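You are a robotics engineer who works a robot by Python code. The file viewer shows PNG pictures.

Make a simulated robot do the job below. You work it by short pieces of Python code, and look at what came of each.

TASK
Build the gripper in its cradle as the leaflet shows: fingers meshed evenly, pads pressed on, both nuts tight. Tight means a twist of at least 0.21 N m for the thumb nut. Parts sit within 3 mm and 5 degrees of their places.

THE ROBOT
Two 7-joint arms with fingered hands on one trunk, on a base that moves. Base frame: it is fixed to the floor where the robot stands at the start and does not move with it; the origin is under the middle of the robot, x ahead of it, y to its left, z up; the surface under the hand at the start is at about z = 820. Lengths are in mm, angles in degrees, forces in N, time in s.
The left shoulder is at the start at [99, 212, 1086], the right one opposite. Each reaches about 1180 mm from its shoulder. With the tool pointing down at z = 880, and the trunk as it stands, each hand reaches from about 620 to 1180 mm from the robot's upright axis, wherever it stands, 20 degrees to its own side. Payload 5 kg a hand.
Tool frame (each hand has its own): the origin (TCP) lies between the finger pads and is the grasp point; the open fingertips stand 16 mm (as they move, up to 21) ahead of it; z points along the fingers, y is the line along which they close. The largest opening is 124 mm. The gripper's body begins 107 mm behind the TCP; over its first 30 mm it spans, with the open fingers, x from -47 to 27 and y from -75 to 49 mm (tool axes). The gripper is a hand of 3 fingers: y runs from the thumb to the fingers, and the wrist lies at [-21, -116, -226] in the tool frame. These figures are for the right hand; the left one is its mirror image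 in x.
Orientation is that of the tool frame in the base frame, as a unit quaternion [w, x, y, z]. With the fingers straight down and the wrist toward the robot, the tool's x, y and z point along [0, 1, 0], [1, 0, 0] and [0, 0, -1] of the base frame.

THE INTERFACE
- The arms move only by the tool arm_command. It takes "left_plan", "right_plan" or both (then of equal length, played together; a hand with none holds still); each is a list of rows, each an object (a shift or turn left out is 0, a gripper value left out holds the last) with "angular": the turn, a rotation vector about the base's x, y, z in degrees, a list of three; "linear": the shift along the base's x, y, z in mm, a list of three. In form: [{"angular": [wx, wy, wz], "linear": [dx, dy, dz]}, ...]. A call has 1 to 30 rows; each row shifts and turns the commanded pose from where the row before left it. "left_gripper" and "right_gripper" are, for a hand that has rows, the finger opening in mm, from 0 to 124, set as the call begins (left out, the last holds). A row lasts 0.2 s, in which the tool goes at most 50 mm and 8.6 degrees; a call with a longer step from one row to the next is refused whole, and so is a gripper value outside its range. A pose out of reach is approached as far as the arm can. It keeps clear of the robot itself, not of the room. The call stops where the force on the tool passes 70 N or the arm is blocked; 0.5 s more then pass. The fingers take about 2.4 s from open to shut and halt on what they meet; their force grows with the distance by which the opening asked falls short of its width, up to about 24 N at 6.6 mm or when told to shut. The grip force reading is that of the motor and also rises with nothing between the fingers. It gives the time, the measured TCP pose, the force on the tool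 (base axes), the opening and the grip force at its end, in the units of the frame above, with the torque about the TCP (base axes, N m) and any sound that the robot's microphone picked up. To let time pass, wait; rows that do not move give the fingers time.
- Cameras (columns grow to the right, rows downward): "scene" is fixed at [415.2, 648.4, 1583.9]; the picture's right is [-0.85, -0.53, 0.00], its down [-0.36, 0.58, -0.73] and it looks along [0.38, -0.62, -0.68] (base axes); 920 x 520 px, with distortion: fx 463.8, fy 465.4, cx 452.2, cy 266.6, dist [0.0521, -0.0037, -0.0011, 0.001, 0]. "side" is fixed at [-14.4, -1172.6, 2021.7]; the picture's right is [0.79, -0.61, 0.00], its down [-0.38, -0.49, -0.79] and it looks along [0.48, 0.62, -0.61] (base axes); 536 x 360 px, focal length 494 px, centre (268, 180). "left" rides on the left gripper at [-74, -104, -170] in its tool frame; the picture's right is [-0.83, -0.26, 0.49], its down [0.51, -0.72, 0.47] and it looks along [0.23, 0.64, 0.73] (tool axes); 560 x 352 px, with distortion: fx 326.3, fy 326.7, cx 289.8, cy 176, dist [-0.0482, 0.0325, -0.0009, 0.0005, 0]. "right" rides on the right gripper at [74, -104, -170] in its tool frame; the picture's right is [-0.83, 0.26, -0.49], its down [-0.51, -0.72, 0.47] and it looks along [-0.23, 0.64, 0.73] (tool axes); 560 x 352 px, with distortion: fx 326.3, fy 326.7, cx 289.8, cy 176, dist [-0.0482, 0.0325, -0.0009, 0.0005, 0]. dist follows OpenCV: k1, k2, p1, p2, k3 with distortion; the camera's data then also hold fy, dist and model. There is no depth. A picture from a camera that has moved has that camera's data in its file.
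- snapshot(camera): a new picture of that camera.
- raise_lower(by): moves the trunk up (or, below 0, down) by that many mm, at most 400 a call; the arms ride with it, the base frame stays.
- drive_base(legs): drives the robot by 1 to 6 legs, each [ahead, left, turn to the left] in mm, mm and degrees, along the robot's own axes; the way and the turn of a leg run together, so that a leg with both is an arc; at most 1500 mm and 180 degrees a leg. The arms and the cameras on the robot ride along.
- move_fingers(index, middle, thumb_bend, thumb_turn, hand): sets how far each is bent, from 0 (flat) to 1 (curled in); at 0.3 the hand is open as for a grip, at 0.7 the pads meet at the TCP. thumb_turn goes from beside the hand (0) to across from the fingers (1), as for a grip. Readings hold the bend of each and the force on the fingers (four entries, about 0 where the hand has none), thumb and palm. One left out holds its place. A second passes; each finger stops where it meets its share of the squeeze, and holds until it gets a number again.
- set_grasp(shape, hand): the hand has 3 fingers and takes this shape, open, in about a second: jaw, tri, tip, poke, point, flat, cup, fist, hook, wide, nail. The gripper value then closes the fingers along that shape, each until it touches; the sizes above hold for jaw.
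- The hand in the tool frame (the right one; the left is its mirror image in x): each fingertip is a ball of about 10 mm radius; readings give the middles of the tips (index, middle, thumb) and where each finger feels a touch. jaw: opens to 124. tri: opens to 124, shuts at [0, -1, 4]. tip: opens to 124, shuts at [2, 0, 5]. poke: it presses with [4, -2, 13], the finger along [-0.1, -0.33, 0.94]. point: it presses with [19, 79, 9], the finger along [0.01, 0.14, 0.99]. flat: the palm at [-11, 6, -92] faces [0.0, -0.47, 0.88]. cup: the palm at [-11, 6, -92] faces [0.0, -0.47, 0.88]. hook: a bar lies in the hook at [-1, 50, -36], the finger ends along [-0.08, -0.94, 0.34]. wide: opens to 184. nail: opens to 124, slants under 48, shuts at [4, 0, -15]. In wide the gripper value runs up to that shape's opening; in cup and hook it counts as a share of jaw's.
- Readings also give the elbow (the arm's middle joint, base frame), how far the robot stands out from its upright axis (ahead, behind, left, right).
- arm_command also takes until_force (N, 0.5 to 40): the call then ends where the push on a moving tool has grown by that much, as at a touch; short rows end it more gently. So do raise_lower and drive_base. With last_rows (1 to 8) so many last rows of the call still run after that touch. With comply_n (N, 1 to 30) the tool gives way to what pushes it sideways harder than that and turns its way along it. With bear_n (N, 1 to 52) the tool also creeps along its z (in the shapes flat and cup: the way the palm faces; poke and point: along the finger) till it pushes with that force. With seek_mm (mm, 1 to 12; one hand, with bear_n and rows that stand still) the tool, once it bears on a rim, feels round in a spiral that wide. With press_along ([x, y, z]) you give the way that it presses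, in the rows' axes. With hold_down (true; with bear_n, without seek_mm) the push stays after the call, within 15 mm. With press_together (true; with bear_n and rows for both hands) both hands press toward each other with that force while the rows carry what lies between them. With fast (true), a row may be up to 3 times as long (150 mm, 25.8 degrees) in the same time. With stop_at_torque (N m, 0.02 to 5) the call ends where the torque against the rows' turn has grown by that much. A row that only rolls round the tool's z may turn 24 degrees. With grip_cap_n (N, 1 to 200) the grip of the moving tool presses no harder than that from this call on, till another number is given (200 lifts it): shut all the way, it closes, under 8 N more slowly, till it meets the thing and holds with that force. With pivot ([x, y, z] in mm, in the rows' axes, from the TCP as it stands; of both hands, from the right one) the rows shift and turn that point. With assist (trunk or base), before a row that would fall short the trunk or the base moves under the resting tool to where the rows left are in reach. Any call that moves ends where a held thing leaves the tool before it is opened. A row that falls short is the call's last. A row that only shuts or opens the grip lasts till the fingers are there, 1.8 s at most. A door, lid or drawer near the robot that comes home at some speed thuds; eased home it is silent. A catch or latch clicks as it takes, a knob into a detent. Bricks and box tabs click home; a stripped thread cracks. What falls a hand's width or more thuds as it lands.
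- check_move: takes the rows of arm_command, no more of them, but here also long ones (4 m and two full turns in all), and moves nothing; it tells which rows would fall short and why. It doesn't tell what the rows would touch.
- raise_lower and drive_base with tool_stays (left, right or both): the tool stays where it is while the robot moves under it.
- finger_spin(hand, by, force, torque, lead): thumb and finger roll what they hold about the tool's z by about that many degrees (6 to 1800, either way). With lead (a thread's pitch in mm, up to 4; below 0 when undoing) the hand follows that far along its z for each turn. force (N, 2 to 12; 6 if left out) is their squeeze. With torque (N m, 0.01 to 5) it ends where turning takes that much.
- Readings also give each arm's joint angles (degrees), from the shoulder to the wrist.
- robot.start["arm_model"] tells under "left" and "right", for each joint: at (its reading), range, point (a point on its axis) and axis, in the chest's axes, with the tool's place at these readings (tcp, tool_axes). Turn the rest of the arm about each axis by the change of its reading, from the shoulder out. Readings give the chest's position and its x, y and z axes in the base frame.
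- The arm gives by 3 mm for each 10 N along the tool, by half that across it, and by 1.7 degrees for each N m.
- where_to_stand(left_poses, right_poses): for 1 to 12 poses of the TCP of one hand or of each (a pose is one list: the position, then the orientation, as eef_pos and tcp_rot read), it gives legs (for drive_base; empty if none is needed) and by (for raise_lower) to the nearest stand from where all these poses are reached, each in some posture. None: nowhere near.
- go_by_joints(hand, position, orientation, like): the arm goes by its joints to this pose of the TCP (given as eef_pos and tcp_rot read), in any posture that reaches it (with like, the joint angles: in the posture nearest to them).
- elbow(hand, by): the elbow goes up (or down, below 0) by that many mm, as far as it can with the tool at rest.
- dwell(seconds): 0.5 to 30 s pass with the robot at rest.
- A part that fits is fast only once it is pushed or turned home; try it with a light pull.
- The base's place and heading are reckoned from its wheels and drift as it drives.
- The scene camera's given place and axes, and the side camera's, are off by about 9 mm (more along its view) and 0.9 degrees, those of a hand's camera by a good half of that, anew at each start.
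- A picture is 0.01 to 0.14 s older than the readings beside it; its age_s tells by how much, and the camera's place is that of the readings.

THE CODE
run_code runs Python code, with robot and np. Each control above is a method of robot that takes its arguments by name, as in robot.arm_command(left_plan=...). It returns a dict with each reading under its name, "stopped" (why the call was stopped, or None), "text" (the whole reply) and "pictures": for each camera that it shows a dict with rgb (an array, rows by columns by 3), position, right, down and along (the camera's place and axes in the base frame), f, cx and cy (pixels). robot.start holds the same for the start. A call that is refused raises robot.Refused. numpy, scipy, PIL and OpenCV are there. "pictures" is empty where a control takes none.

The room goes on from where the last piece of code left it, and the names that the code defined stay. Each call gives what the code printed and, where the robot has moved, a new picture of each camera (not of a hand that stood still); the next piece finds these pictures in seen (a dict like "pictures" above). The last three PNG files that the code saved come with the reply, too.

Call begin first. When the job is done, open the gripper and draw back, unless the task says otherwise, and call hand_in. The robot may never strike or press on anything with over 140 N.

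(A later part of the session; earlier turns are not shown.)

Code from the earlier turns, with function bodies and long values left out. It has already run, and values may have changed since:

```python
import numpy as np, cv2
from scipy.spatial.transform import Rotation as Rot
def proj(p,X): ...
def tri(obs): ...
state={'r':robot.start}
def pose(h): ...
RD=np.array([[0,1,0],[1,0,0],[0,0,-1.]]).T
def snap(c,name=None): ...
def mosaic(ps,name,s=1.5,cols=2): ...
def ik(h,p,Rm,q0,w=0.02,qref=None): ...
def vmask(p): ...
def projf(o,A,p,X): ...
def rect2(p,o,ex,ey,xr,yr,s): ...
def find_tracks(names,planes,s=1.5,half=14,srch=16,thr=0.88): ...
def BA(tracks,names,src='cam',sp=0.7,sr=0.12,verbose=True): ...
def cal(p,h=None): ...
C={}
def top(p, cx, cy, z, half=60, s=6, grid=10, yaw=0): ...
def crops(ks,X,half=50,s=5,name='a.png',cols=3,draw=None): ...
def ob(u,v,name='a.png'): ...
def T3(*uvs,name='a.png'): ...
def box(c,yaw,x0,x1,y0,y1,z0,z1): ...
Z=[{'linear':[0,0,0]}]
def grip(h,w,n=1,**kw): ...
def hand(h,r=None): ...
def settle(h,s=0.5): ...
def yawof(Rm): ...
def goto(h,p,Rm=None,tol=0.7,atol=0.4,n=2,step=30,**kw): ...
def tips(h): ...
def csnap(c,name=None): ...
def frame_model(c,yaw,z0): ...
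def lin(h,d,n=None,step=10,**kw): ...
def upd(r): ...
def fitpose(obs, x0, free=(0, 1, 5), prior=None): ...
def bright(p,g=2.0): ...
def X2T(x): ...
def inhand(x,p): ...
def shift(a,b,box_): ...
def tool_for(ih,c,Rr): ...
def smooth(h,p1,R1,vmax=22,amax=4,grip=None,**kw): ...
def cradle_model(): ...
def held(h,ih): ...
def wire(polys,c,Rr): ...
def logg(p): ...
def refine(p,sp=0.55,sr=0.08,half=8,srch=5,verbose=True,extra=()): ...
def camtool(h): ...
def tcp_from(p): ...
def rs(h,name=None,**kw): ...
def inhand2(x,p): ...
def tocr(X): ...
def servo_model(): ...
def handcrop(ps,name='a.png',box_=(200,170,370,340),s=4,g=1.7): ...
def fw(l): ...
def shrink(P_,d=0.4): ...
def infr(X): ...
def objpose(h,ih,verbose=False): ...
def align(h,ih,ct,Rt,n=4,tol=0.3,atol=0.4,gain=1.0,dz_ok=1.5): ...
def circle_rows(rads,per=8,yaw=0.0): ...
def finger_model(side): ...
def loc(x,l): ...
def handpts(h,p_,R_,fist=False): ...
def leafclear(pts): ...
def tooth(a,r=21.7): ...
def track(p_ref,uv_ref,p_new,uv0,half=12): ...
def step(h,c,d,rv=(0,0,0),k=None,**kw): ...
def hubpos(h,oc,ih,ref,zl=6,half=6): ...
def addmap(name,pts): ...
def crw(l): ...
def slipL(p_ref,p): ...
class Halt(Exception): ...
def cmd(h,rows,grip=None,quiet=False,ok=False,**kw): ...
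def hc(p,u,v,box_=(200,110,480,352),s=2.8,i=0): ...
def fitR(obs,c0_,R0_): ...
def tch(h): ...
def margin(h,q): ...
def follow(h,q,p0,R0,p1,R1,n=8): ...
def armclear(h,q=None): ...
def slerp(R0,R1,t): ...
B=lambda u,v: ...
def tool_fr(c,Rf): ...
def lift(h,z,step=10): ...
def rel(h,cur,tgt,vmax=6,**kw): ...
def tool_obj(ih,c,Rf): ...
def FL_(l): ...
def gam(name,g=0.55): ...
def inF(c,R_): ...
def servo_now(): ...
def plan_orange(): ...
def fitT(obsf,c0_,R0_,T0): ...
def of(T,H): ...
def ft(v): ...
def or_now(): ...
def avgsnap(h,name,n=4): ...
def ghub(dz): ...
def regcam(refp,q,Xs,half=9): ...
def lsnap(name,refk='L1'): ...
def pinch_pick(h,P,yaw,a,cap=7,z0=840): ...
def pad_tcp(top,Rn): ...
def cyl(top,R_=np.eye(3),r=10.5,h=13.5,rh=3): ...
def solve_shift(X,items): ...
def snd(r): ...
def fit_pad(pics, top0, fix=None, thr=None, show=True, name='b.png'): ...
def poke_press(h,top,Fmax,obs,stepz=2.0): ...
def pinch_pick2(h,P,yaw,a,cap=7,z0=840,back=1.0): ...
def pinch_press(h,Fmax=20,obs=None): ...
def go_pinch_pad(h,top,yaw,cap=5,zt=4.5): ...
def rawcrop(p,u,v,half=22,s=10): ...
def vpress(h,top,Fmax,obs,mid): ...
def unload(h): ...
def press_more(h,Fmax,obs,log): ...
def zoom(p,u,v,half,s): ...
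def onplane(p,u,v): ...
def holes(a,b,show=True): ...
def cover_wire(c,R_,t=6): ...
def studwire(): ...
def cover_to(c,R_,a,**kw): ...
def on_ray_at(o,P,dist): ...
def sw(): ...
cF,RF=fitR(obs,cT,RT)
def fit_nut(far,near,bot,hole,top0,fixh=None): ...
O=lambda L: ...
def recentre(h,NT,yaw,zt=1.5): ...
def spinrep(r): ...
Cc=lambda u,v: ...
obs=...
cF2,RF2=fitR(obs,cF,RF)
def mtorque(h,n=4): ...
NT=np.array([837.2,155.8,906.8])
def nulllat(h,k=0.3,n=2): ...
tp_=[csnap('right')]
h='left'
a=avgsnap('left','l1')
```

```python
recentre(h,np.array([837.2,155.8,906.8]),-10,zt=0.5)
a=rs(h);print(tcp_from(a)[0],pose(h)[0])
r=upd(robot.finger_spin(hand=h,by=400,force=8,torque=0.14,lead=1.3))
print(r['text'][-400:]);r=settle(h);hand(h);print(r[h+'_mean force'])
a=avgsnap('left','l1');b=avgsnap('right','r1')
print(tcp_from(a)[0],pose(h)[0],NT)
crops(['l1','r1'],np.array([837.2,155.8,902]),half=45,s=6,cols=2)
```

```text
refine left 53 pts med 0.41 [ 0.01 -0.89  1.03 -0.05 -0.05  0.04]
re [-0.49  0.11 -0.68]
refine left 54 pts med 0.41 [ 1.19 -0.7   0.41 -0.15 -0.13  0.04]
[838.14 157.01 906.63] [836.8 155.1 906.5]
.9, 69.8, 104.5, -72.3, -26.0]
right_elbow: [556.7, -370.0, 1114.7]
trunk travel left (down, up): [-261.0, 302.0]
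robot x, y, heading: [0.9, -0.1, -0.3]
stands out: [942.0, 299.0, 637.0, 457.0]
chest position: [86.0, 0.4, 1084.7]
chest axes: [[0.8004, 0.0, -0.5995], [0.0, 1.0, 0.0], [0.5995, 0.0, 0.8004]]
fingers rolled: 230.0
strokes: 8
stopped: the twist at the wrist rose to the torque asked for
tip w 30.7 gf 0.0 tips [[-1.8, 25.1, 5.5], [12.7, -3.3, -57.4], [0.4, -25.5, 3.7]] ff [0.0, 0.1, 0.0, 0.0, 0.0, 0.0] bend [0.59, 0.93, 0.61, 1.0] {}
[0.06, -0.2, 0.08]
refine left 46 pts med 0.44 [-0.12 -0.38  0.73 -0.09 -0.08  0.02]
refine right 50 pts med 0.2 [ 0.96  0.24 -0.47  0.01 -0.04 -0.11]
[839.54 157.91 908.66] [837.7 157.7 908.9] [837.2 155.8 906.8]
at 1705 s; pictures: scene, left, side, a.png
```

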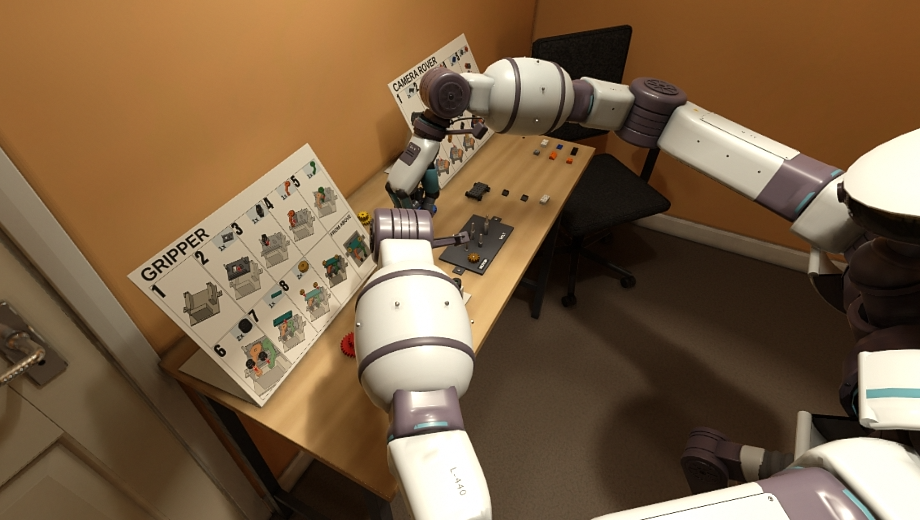

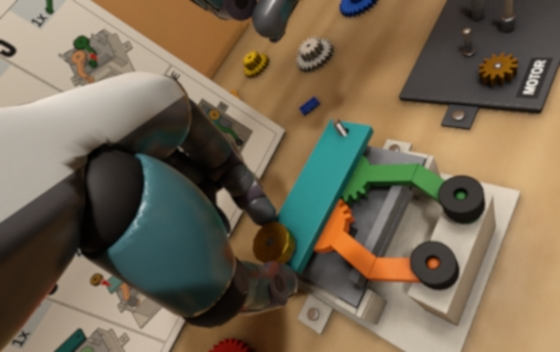

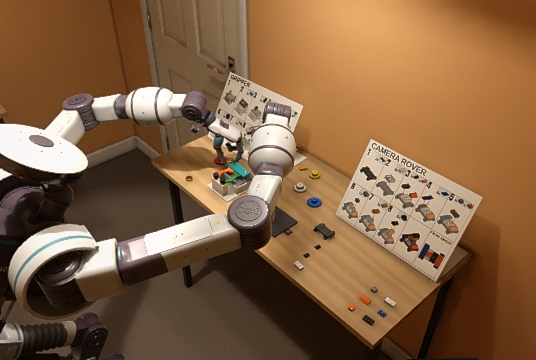

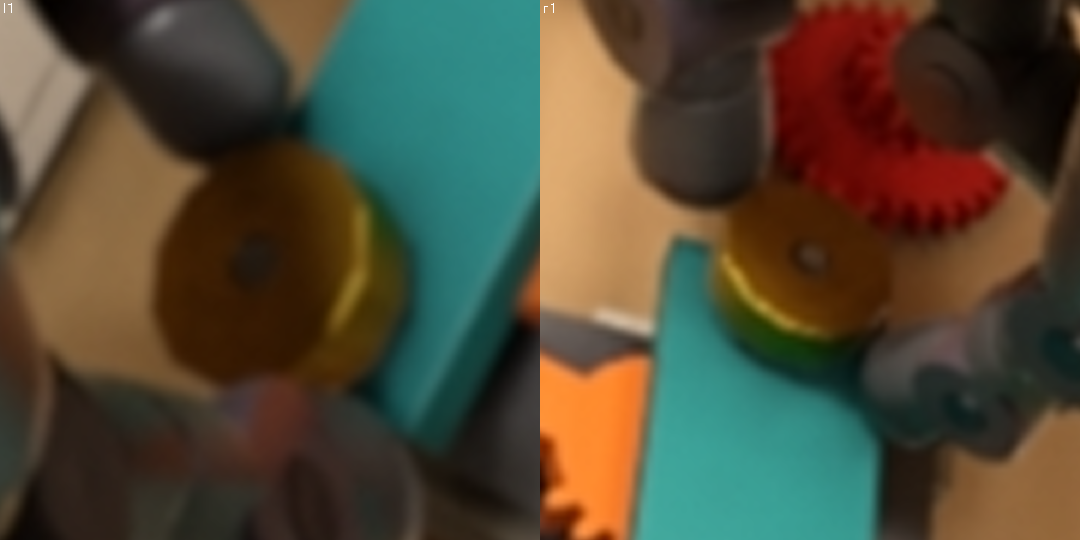

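```python
X,e=tri([ob(254,263),ob(811,257)])[:2] if isinstance(tri([ob(254,263),ob(811,257)]),tuple) else (tri([ob(254,263),ob(811,257)]),None)
print(X,e)
recentre(h,np.array([837.2,155.8,906.3]),0,zt=1.3)
a=rs(h);print(tcp_from(a)[0],pose(h)[0])
T0,F0=mtorque(h,6);print('open',T0,F0)
r=grip(h,0,n=6,grip_cap_n=12);settle(h,0.8);hand(h);nulllat(h)
T,F=mtorque(h,4);print(0,T-T0,F)
for i in range(5):
    r=cmd(h,[{'angular':[0,0,-2]}]*3+Z,quiet=True,ok=True)
    T,F=mtorque(h,3);print(6*(i+1),(T-T0).round(3),F.round(1),tips(h) if False else '',snd(r))
    if T[2]-T0[2]>0.2: break
hand(h)
```

```text
[836.57 156.13 905.41] [0.0, 0.0]
refine left 46 pts med 0.45 [-0.11 -0.42  0.73 -0.08 -0.08  0.02]
re [-2.05 -1.1  -1.06]
refine left 48 pts med 0.39 [-0.6   0.02  0.73 -0.07 -0.03  0.  ]
[837.95 156.46 906.97] [836.6 154.8 907.5]
open [-0.01 -0.01 -0.  ] [-0.01 -0.05 -0.07]
tip w 23.7 gf 11.8 tips [[-2.2, 21.9, 5.1], [13.6, -4.0, -70.7], [-0.3, -20.9, 3.0]] ff [10.8, 0.0, 0.0, 0.0, 11.0, 0.0] bend [0.62, 1.0, 0.63, 1.0] {'left_touch': [[-3.0, 14.6, 5.5], None, [0.5, -13.5, 3.2]]}
0 [0.01 0.   0.07] [-0.11  0.35 -0.15]
6 [ 0.01 -0.02  0.11] [ 0.5  0.2 -0.1]  {}
12 [ 0.01 -0.04  0.1 ] [ 0.4 -0.6 -0.1]  {}
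18 [-0.   -0.02  0.12] [ 0.1 -0.7  0.4]  {}
24 [ 0.01 -0.03  0.11] [ 0.2 -2.2 -0. ]  {}
30 [ 0.04 -0.12  0.32] [1.6 1.6 0.3]  {}
tip w 23.2 gf 11.8 tips [[-1.9, 21.8, 5.0], [12.9, -3.4, -72.1], [-1.9, -20.7, 3.2]] ff [16.3, 0.0, 0.0, 0.0, 11.5, 0.0] bend [0.61, 1.0, 0.64, 1.0] {'left_touch': [[-2.8, 20.5, 12.1], None, [-0.3, -13.0, 4.6]]}
at 1732 s; pictures: scene, left, side
```

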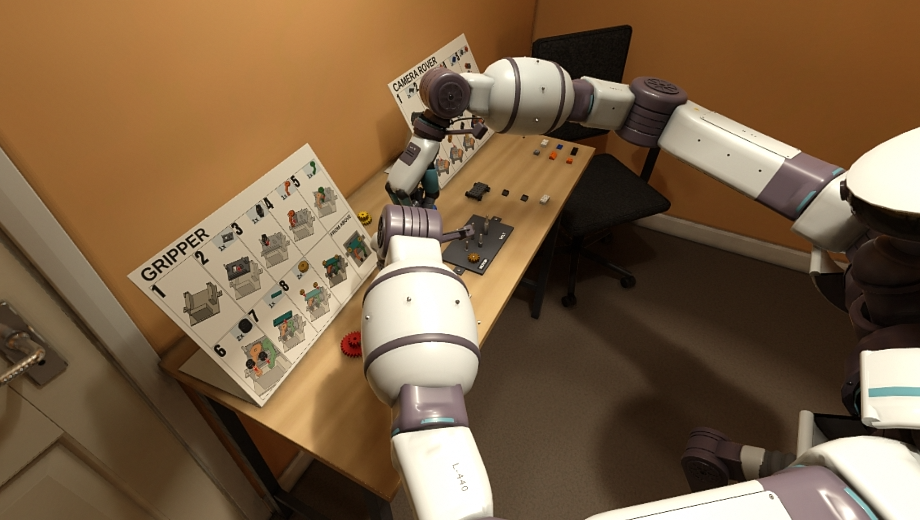

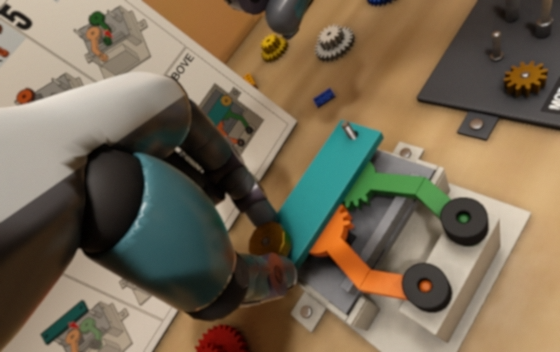

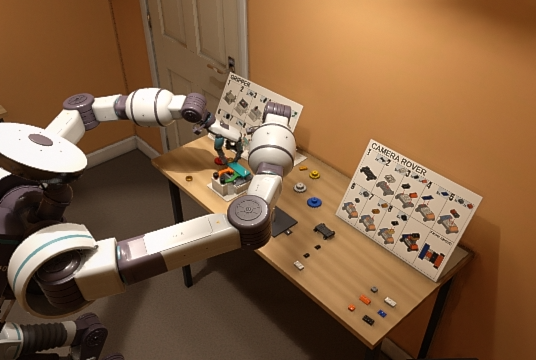

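```python
a=avgsnap('left','l0');b=avgsnap('right','r0');print(tcp_from(a)[0],pose(h)[0])
grip(h,35,n=4,grip_cap_n=200,ok=True);r=settle(h);hand(h)
a=avgsnap('left','l1');b=avgsnap('right','r1')
print(tcp_from(a)[0],pose(h)[0],NT)
crops(['l0','r0','l1','r1'],np.array([837.2,155.8,902]),half=40,s=6,cols=2)
```

```text
refine left 55 pts med 0.45 [ 0.51  0.18 -0.98 -0.08 -0.05  0.05]
refine right 53 pts med 0.18 [ 1.01  0.22 -0.52  0.   -0.04 -0.1 ]
[838.34 157.2  907.44] [838.  157.5 907.4]
tip w 33.2 gf 0.1 tips [[-0.8, 27.6, 5.0], [11.7, -5.0, -57.9], [-0.5, -28.4, 3.9]] ff [0.0, 0.0, 0.0, 0.1, 0.0, 0.0] bend [0.57, 0.93, 0.6, 1.0] {}
refine left 53 pts med 0.33 [-0.06  0.7  -0.01 -0.   -0.06  0.06]
refine right 51 pts med 0.2 [ 0.92  0.18 -0.45  0.01 -0.05 -0.11]
[837.89 156.56 907.03] [836.9 156.  907.2] [837.2 155.8 906.8]
at 1735 s; pictures: scene, left, side, a.png
```

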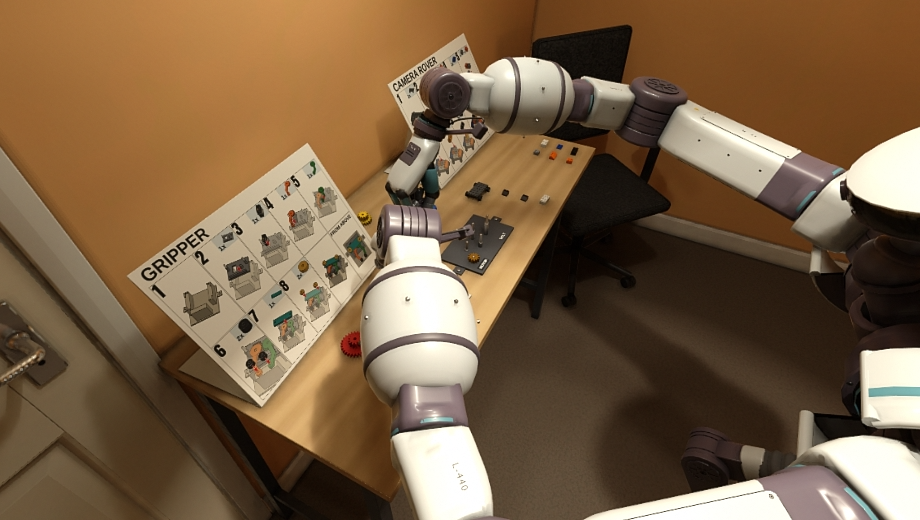

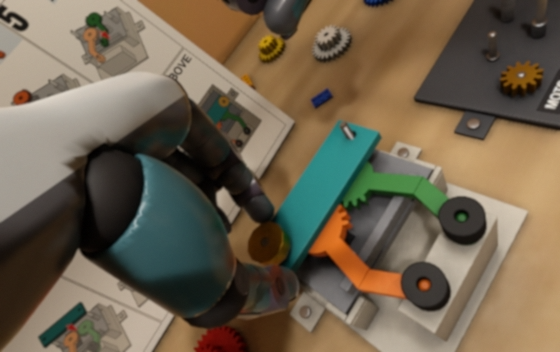

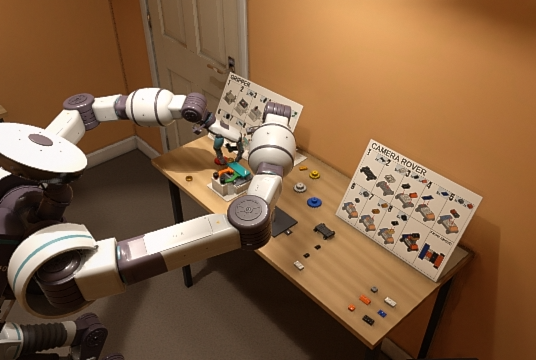

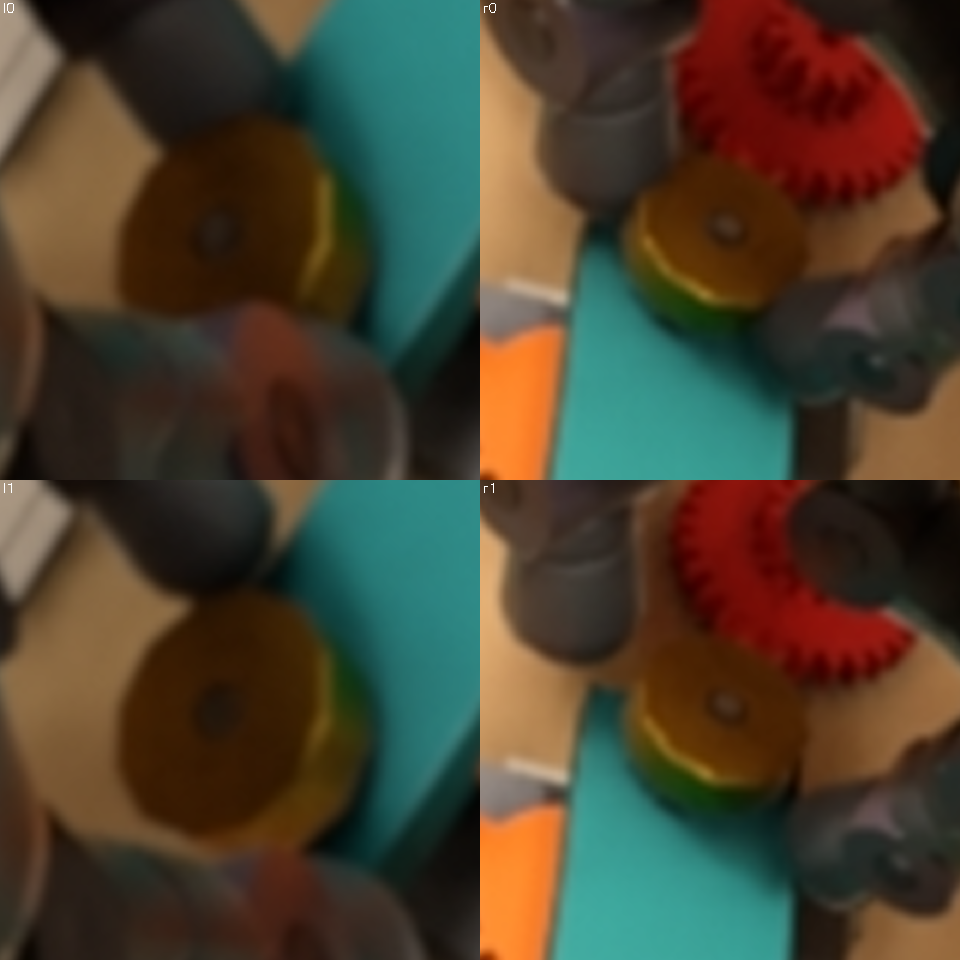

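```python
recentre(h,np.array([837.2,155.8,906.3]),20,zt=2.3)
recentre(h,np.array([837.2,155.8,906.3]),20,zt=2.3)
a=rs(h);print(tcp_from(a)[0],pose(h)[0])
T0,F0=mtorque(h,6);print('open',T0,F0)
r=grip(h,0,n=6,grip_cap_n=18);settle(h,0.8);hand(h);nulllat(h)
T,F=mtorque(h,4);print(0,T-T0,F)
ks=[]
avgsnap('right','t0',3);ks.append('t0')
for i in range(8):
    r=cmd(h,[{'angular':[0,0,-2]}]*2+Z,quiet=True,ok=True)
    T,F=mtorque(h,3);print(4*(i+1),(T-T0).round(3),F.round(1),tch(h),snd(r))
    p=snap('right');q=dict(C['t0']);q['rgb']=p['rgb'];C['t%d'%(i+1)]=q;ks.append('t%d'%(i+1))
    if T[2]-T0[2]>0.24: break
hand(h)
crops(ks,np.array([837.2,155.8,902]),half=25,s=7,cols=3)
```

```text
refine left 53 pts med 0.34 [-0.06  0.68 -0.    0.   -0.06  0.06]
re [-0.76  0.3   1.56]
refine left 92 pts med 0.24 [-0.02  0.41  0.33  0.05 -0.01  0.01]
re [-0.87 -0.77 -0.49]
refine left 94 pts med 0.22 [-0.64 -0.7   0.03 -0.05 -0.01  0.  ]
[836.91 156.73 909.31] [835.9 155.1 908.4]
open [-0.01  0.01 -0.  ] [ 0.02 -0.07 -0.05]
tip w 22.7 gf 17.7 tips [[-2.4, 20.3, 4.8], [12.1, -3.5, -71.0], [-0.6, -20.3, 3.7]] ff [14.6, 0.0, 0.1, 0.0, 14.7, 0.0] bend [0.62, 1.0, 0.64, 1.0] {'left_touch': [[-1.3, 14.4, 5.4], None, [1.1, -13.2, 4.1]]}
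0 [ 0.01 -0.03 -0.  ] [ 0.38 -0.16  0.68]
refine right 57 pts med 0.17 [ 0.95  0.27 -0.51  0.01 -0.05 -0.12]
4 [ 0.01 -0.02  0.03] [ 0.5 -0.6  0.1] [[-0.4, 15.1, 5.2], None, [1.4, -12.9, 3.5]] {}
8 [-0.01 -0.04  0.08] [ 0.5 -2.1  0.2] [[0.9, 14.3, 4.6], None, [1.0, -12.6, 3.2]] {}
12 [-0.01 -0.01  0.08] [ 0.3 -2.7  0.2] [[-0.1, 13.9, 4.5], None, [0.4, -12.2, 3.9]] {}
16 [ 0.01 -0.02  0.1 ] [-0.2 -2.5 -0.1] [[-1.4, 13.5, 5.0], None, [0.2, -12.6, 3.5]] {}
20 [-0.01 -0.02  0.11] [-0.5 -2.8 -0. ] [[-2.6, 12.6, 5.0], None, [1.1, -13.5, 3.2]] {}
24 [-0.   -0.01  0.14] [-1.3 -2.9 -0.1] [[-1.0, 12.9, 5.0], None, [-0.4, -12.8, 3.1]] {}
28 [-0.02 -0.05  0.17] [-0.2 -2.6 -0. ] [[-1.5, 14.1, 4.6], None, [-1.4, -12.1, 3.5]] {}
32 [ 0.01 -0.01  0.15] [-0.7 -2.3 -0. ] [[-1.4, 14.1, 5.6], None, [-0.4, -13.7, 3.8]] {}
tip w 22.3 gf 17.7 tips [[-1.6, 19.1, 5.1], [11.8, -3.4, -71.8], [-1.8, -20.0, 3.0]] ff [16.1, 0.0, 0.0, 0.0, 17.1, 0.0] bend [0.63, 1.0, 0.64, 1.0] {'left_touch': [[-1.4, 14.1, 5.6], None, [-0.4, -13.7, 3.8]]}
at 1771 s; pictures: scene, left, side, a.png
```

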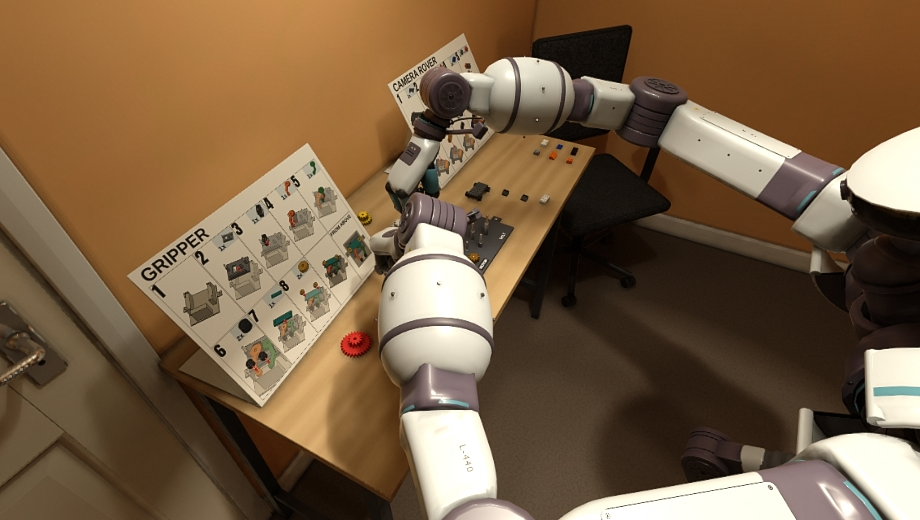

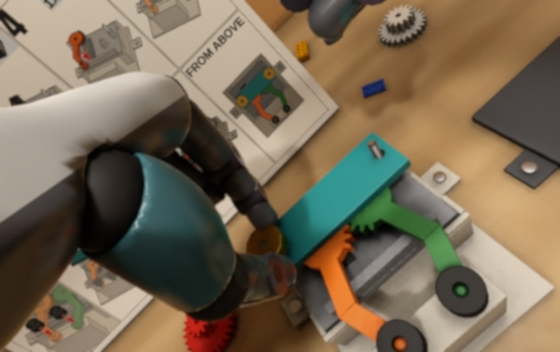

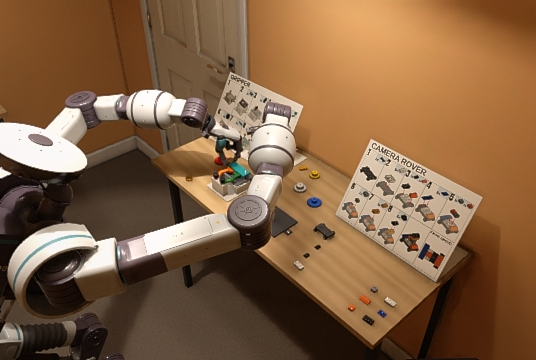

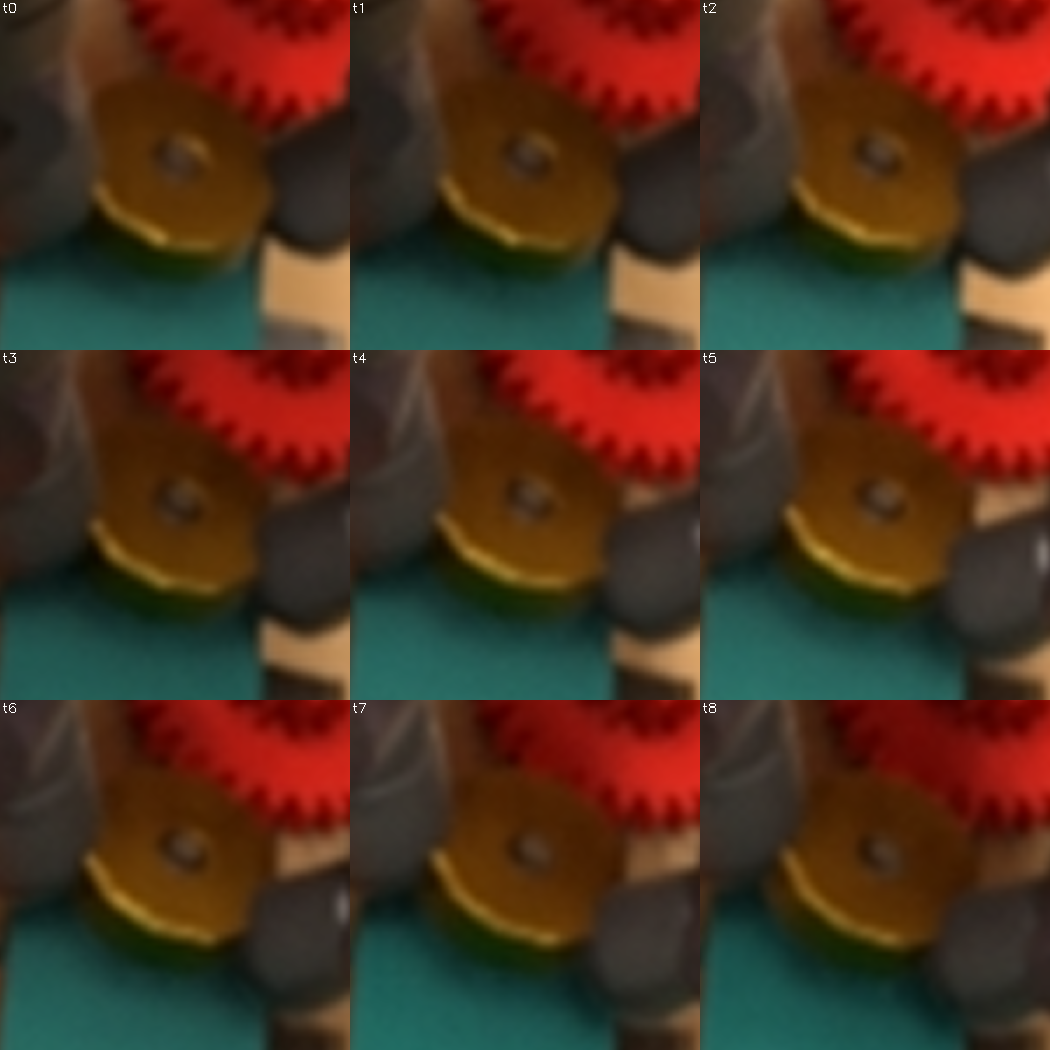

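```python
def wrist_stroke(h,NT,yaw0=20,cap=24,nst=9,lim=0.27,zt=2.3,obs='right',dstep=4):
    grip(h,35,n=4,grip_cap_n=200,ok=True);settle(h)
    recentre(h,NT,yaw0,zt=zt);recentre(h,NT,yaw0,zt=zt)
    T0,F0=mtorque(h,6);print('open',T0,F0)
    r=grip(h,0,n=6,grip_cap_n=cap);settle(h,0.8);hand(h);nulllat(h)
    T,F=mtorque(h,4);print(0,(T-T0).round(3),F.round(1))
    ks=[]
    if obs: avgsnap(obs,'t0',3);ks.append('t0')
    for i in range(nst):
        d=np.clip([F[0]*0.15,F[1]*0.15,F[2]*0.2],-0.5,0.5)
        r=cmd(h,[{'angular':[0,0,-dstep/2],'linear':(d/2).tolist()}]*2+Z,quiet=True,ok=True)
        T,F=mtorque(h,4);print(dstep*(i+1),(T-T0).round(3),F.round(1),tch(h),snd(r))
        if obs:
            p=snap(obs);q=dict(C['t0']);q['rgb']=p['rgb'];C['t%d'%(i+1)]=q;ks.append('t%d'%(i+1))
        if T[2]-T0[2]>lim or r['stopped']: break
    hand(h)
    if obs: crops(ks[-9:],NT-[0,0,4],half=25,s=7,cols=3)
    return T0
T0=wrist_stroke(h,np.array([837.2,155.8,906.0]),nst=8)
```

```text
refine left 63 pts med 0.43 [ 0.17 -0.14  0.4  -0.04 -0.03  0.  ]
re [-0.21  0.59 -0.37]
refine left 96 pts med 0.22 [ 0.3   0.55  0.61 -0.01 -0.05  0.01]
re [ 0.81  0.41 -0.52]
open [ 0.    0.   -0.01] [-0.13  0.19 -0.11]
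tip w 23.5 gf 24.1 tips [[-2.2, 19.8, 4.0], [12.6, -4.3, -69.8], [-1.3, -19.8, 3.1]] ff [19.3, 0.0, 0.1, 0.0, 20.4, 0.0] bend [0.63, 1.0, 0.63, 1.0] {'left_touch': [[-3.1, 13.9, 4.2], None, [-0.2, -12.2, 2.7]]}
0 [ 0.   -0.02  0.07] [-0.8 -0.4 -0. ]
refine right 57 pts med 0.16 [ 0.96  0.27 -0.46  0.01 -0.05 -0.12]
4 [ 0.   -0.01  0.13] [-0.7  0.2  0.2] [[-3.1, 14.1, 3.8], None, [0.0, -11.6, 2.4]] {}
8 [ 0.03 -0.02  0.15] [-0.6  0.  -0. ] [[-2.8, 13.8, 4.1], None, [-0.3, -12.6, 3.0]] {}
12 [ 0.   -0.01  0.16] [-0.5 -0.6  0.1] [[-3.6, 13.6, 5.2], None, [-0.7, -11.5, 3.1]] {}
16 [-0.01  0.    0.1 ] [ 0.2 -1.4  0. ] [[-2.4, 13.6, 3.7], None, [0.7, -12.1, 3.5]] {}
20 [ 0.01 -0.02  0.15] [0.8 0.7 0.2] [[-2.4, 14.9, 4.9], None, [-1.2, -11.8, 2.9]] {}
24 [ 0.01 -0.01  0.2 ] [ 0.   0.9 -0.1] [[-5.8, 13.9, 4.5], None, [0.2, -12.2, 2.9]] {}
28 [ 0.03 -0.01  0.19] [ 0.5  0.4 -0. ] [[-3.1, 14.0, 4.8], None, [0.3, -11.9, 3.7]] {}
32 [-0.01 -0.03  0.23] [1.6 0.8 0.1] [[-2.2, 14.6, 3.8], None, [-0.1, -11.7, 3.5]] {}
tip w 23.7 gf 23.4 tips [[-1.7, 21.1, 4.6], [13.5, -2.7, -70.9], [-2.4, -20.1, 3.4]] ff [23.4, 0.0, 0.1, 0.0, 22.2, 0.0] bend [0.63, 1.0, 0.64, 1.0] {'left_touch': [[-2.2, 14.6, 3.8], None, [-0.1, -11.7, 3.5]]}
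at 1812 s; pictures: scene, side, a.png
```

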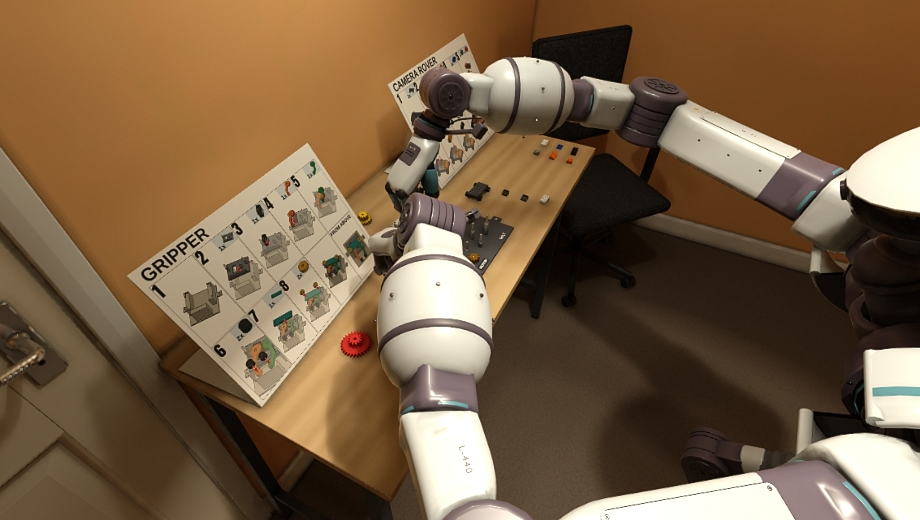

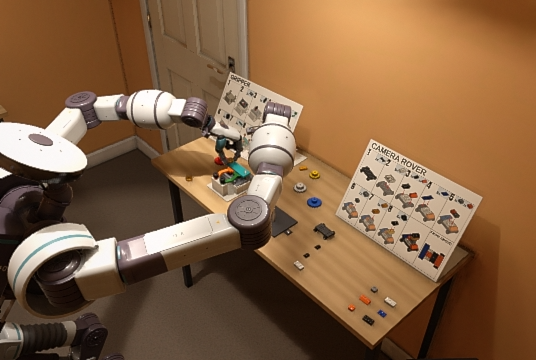

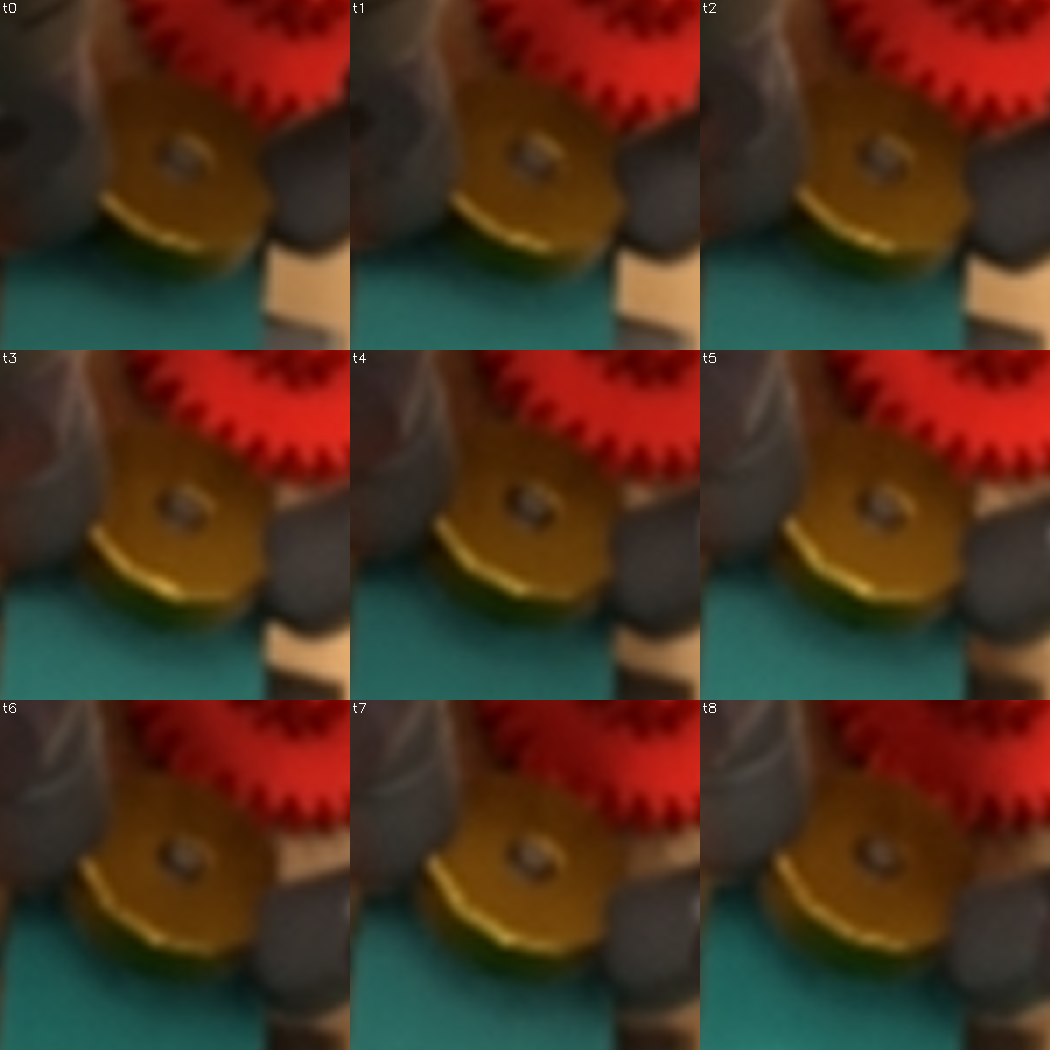

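```python
T0=wrist_stroke(h,np.array([837.2,155.8,906.0]),nst=8,lim=0.305)
T,F=mtorque(h,10);print('hold',T-T0,F)
```

```text
refine left 60 pts med 0.4 [ 0.05 -0.72  0.53 -0.08 -0.02  0.03]
re [ 0.07 -0.13 -0.85]
refine left 94 pts med 0.2 [ 0.15  0.27 -0.09 -0.    0.02  0.05]
re [ 0.85 -0.62  0.52]
open [-0.   -0.    0.01] [ 0.11 -0.09  0.14]
tip w 21.5 gf 23.8 tips [[-3.0, 19.0, 4.8], [12.5, -3.0, -71.0], [0.2, -21.7, 3.5]] ff [19.8, 0.1, 0.0, 0.0, 20.9, 0.0] bend [0.63, 1.0, 0.63, 1.0] {'left_touch': [[-0.3, 13.5, 5.4], None, [-1.0, -14.1, 3.2]]}
0 [ 0.01 -0.01 -0.06] [-0.2  0.6  0.1]
refine right 56 pts med 0.15 [ 1.01  0.3  -0.5   0.01 -0.04 -0.11]
4 [ 0.02 -0.02 -0.05] [0.7 2.3 0. ] [[-2.1, 12.8, 5.5], None, [-2.6, -14.0, 3.1]] {}
8 [ 0.01 -0.02 -0.01] [-0.8  1.8  0. ] [[-2.3, 12.4, 5.4], None, [-2.9, -14.0, 3.0]] {}
12 [ 0.01 -0.04  0.07] [-0.2  0.5 -0.2] [[-1.5, 14.5, 4.9], None, [-4.9, -13.3, 2.9]] {}
16 [ 0.01 -0.04  0.1 ] [0.6 0.3 0. ] [[-2.7, 13.3, 4.6], None, [-3.3, -13.2, 3.6]] {}
20 [ 0.03 -0.06  0.15] [0.3 0.1 0.1] [[-2.4, 13.2, 4.8], None, [-3.1, -13.6, 3.1]] {}
24 [ 0.01 -0.04  0.2 ] [ 0.6 -0.2  0.2] [[-2.1, 12.6, 4.4], None, [0.4, -13.6, 3.5]] {}
28 [ 0.01 -0.01  0.21] [ 0.4 -1.   0.1] [[-2.4, 12.8, 4.7], None, [0.0, -12.9, 3.2]] {}
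32 [ 0.02 -0.02  0.26] [-0.1 -0.  -0.1] [[-1.9, 13.0, 4.7], None, [0.4, -13.6, 3.8]] {}
tip w 19.8 gf 24.1 tips [[-2.4, 19.2, 5.2], [12.5, -3.0, -71.0], [-0.4, -20.2, 3.6]] ff [21.5, 0.1, 0.0, 0.0, 21.6, 0.0] bend [0.63, 1.0, 0.64, 1.0] {'left_touch': [[-1.9, 13.0, 4.7], None, [0.4, -13.6, 3.8]]}
hold [ 0.01 -0.04  0.26] [-0.35  0.05 -0.01]
at 1856 s; pictures: scene, left, side, a.png
```

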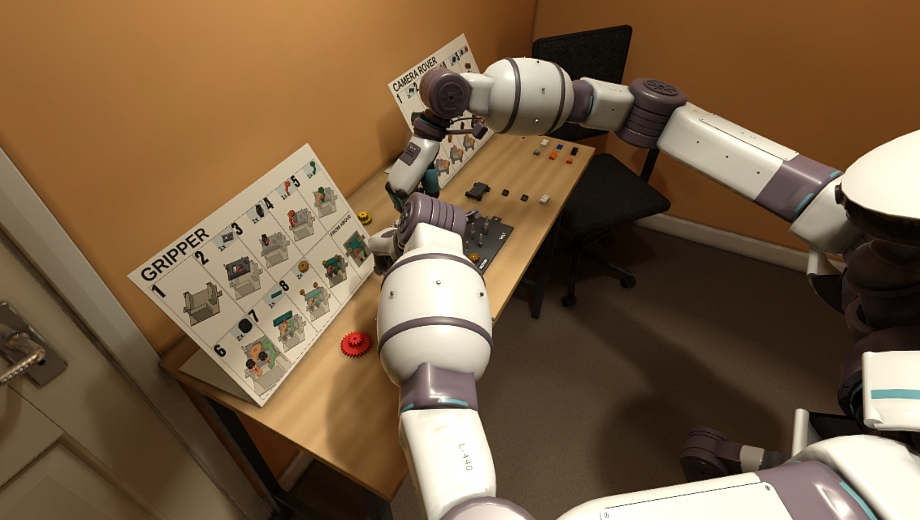

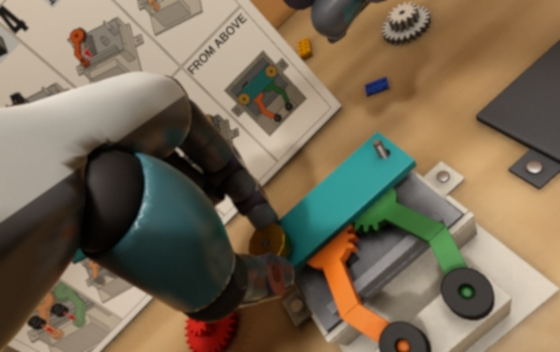

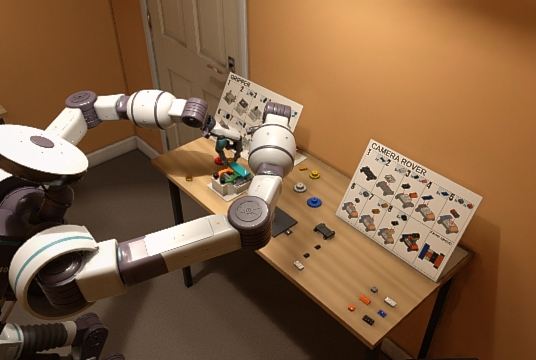

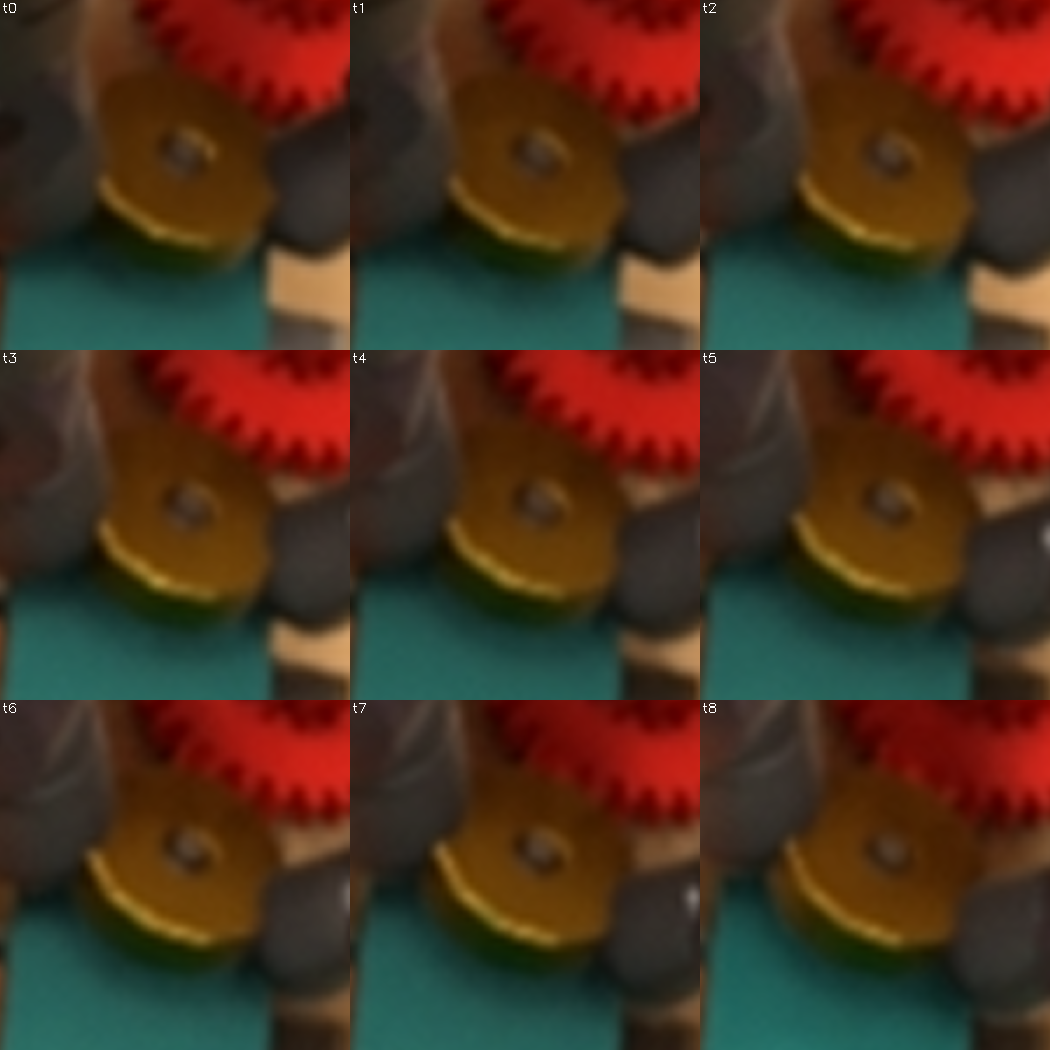

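```python
ks=['t8']
for i in range(3):
    d=np.clip([F[0]*0.15,F[1]*0.15,F[2]*0.2],-0.5,0.5)
    r=cmd(h,[{'angular':[0,0,-1.5],'linear':(d/2).tolist()}]*2+Z,quiet=True,ok=True)
    T,F=mtorque(h,6);print((T-T0).round(3),F.round(1),tch(h),snd(r))
    p=snap('right');q=dict(C['t0']);q['rgb']=p['rgb'];C['u%d'%i]=q;ks.append('u%d'%i)
    if T[2]-T0[2]>0.31: break
hand(h)
crops(ks,np.array([837.2,155.8,902]),half=25,s=7,cols=2)
```

```text
[ 0.01 -0.05  0.27] [2.  1.  0.4] [[-2.2, 14.5, 5.2], None, [0.1, -12.5, 2.7]] {}
[ 0.   -0.03  0.33] [-0. -0.  0.] [[-2.9, 14.1, 5.2], None, [0.2, -13.0, 2.9]] {}
tip w 19.8 gf 24.0 tips [[-1.8, 20.3, 5.2], [12.5, -3.0, -71.0], [-0.8, -19.4, 3.8]] ff [22.9, 0.0, 0.1, 0.1, 22.5, 0.1] bend [0.63, 1.0, 0.64, 1.0] {'left_touch': [[-2.9, 14.1, 5.2], None, [0.2, -13.0, 2.9]]}
at 1863 s; pictures: scene, left, side, a.png
```

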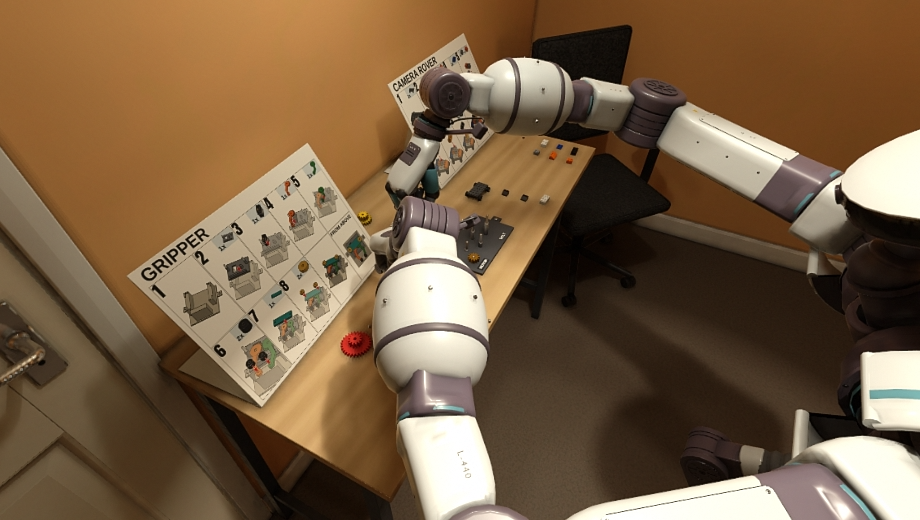

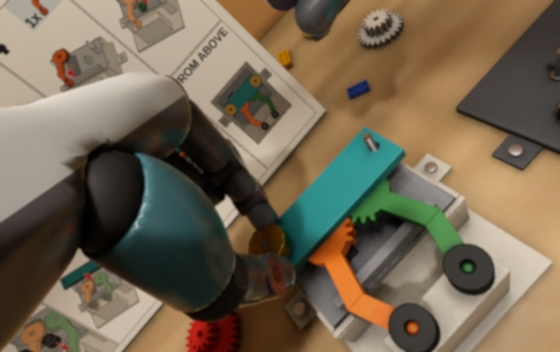

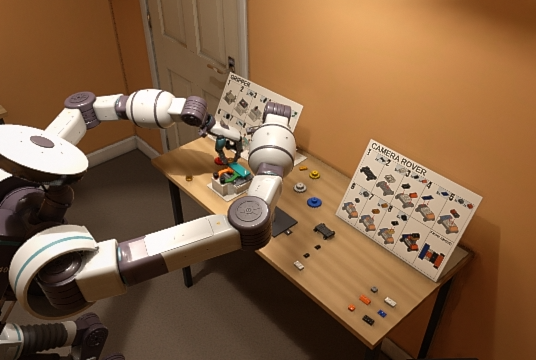

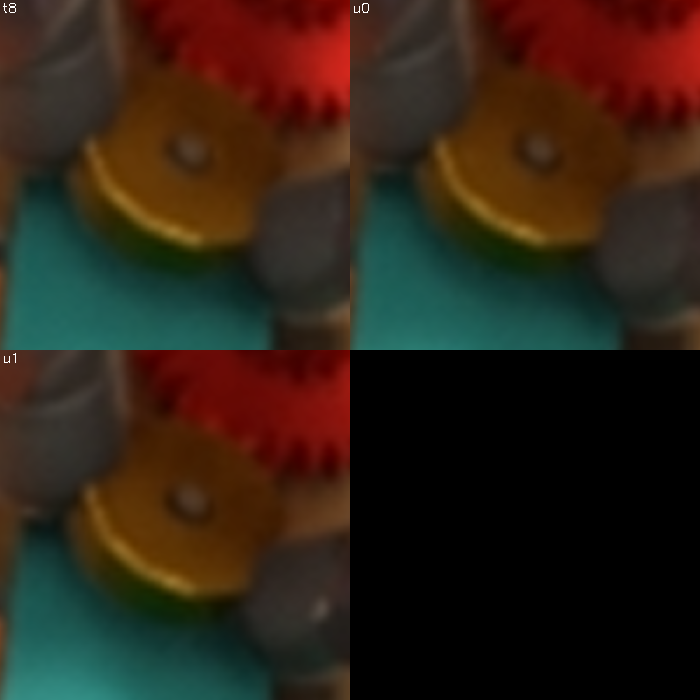

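```python
def avgfix(c,base,name,n=6):
    q=dict(C[base]);q['rgb']=np.mean([snap(c)['rgb'].astype(float) for i in range(n)],0).round().astype(np.uint8);C[name]=q;return q
avgfix('right','t0','v0')
T,F=mtorque(h,6);print((T-T0).round(3),F.round(1))
grip(h,35,n=4,grip_cap_n=200,ok=True);settle(h);hand(h)
avgfix('right','t0','v1')
avgsnap('left','l1')
def unwarp(p,top,R=18,s=12,g=0.7):
    xs=np.arange(-R,R,1/s);YY,XX=np.meshgrid(-xs,-xs)  # rows: -x, cols: -y  (view from above, x up, y left)
    P=np.c_[top[0]+XX.ravel(),top[1]+YY.ravel(),np.full(XX.size,top[2])]
    u=proj(p,P).reshape(*XX.shape,2).astype(np.float32)
    im=cv2.remap(np.ascontiguousarray(p['rgb']),u[...,0],u[...,1],cv2.INTER_CUBIC)
    return (255*(im/255.)**g).astype(np.uint8)
top=np.array([837.2,155.8,905.3])
mosaic([unwarp(C[k],top) for k in ['t0','t2','t8','v0','v1','l1']],'a.png',1,3)
```

```text
[-0.   -0.08  0.3 ] [-0.2 -0.1  0. ]
tip w 36.2 gf 0.2 tips [[-0.9, 27.1, 4.4], [12.7, -4.2, -56.8], [0.8, -28.1, 2.9]] ff [0.1, 0.1, 0.0, 0.0, 0.1, 0.0] bend [0.58, 0.93, 0.58, 1.0] {}
refine left 56 pts med 0.4 [ 0.13 -0.49  0.13 -0.11 -0.05 -0.03]
at 1869 s; pictures: scene, left, side, a.png
```

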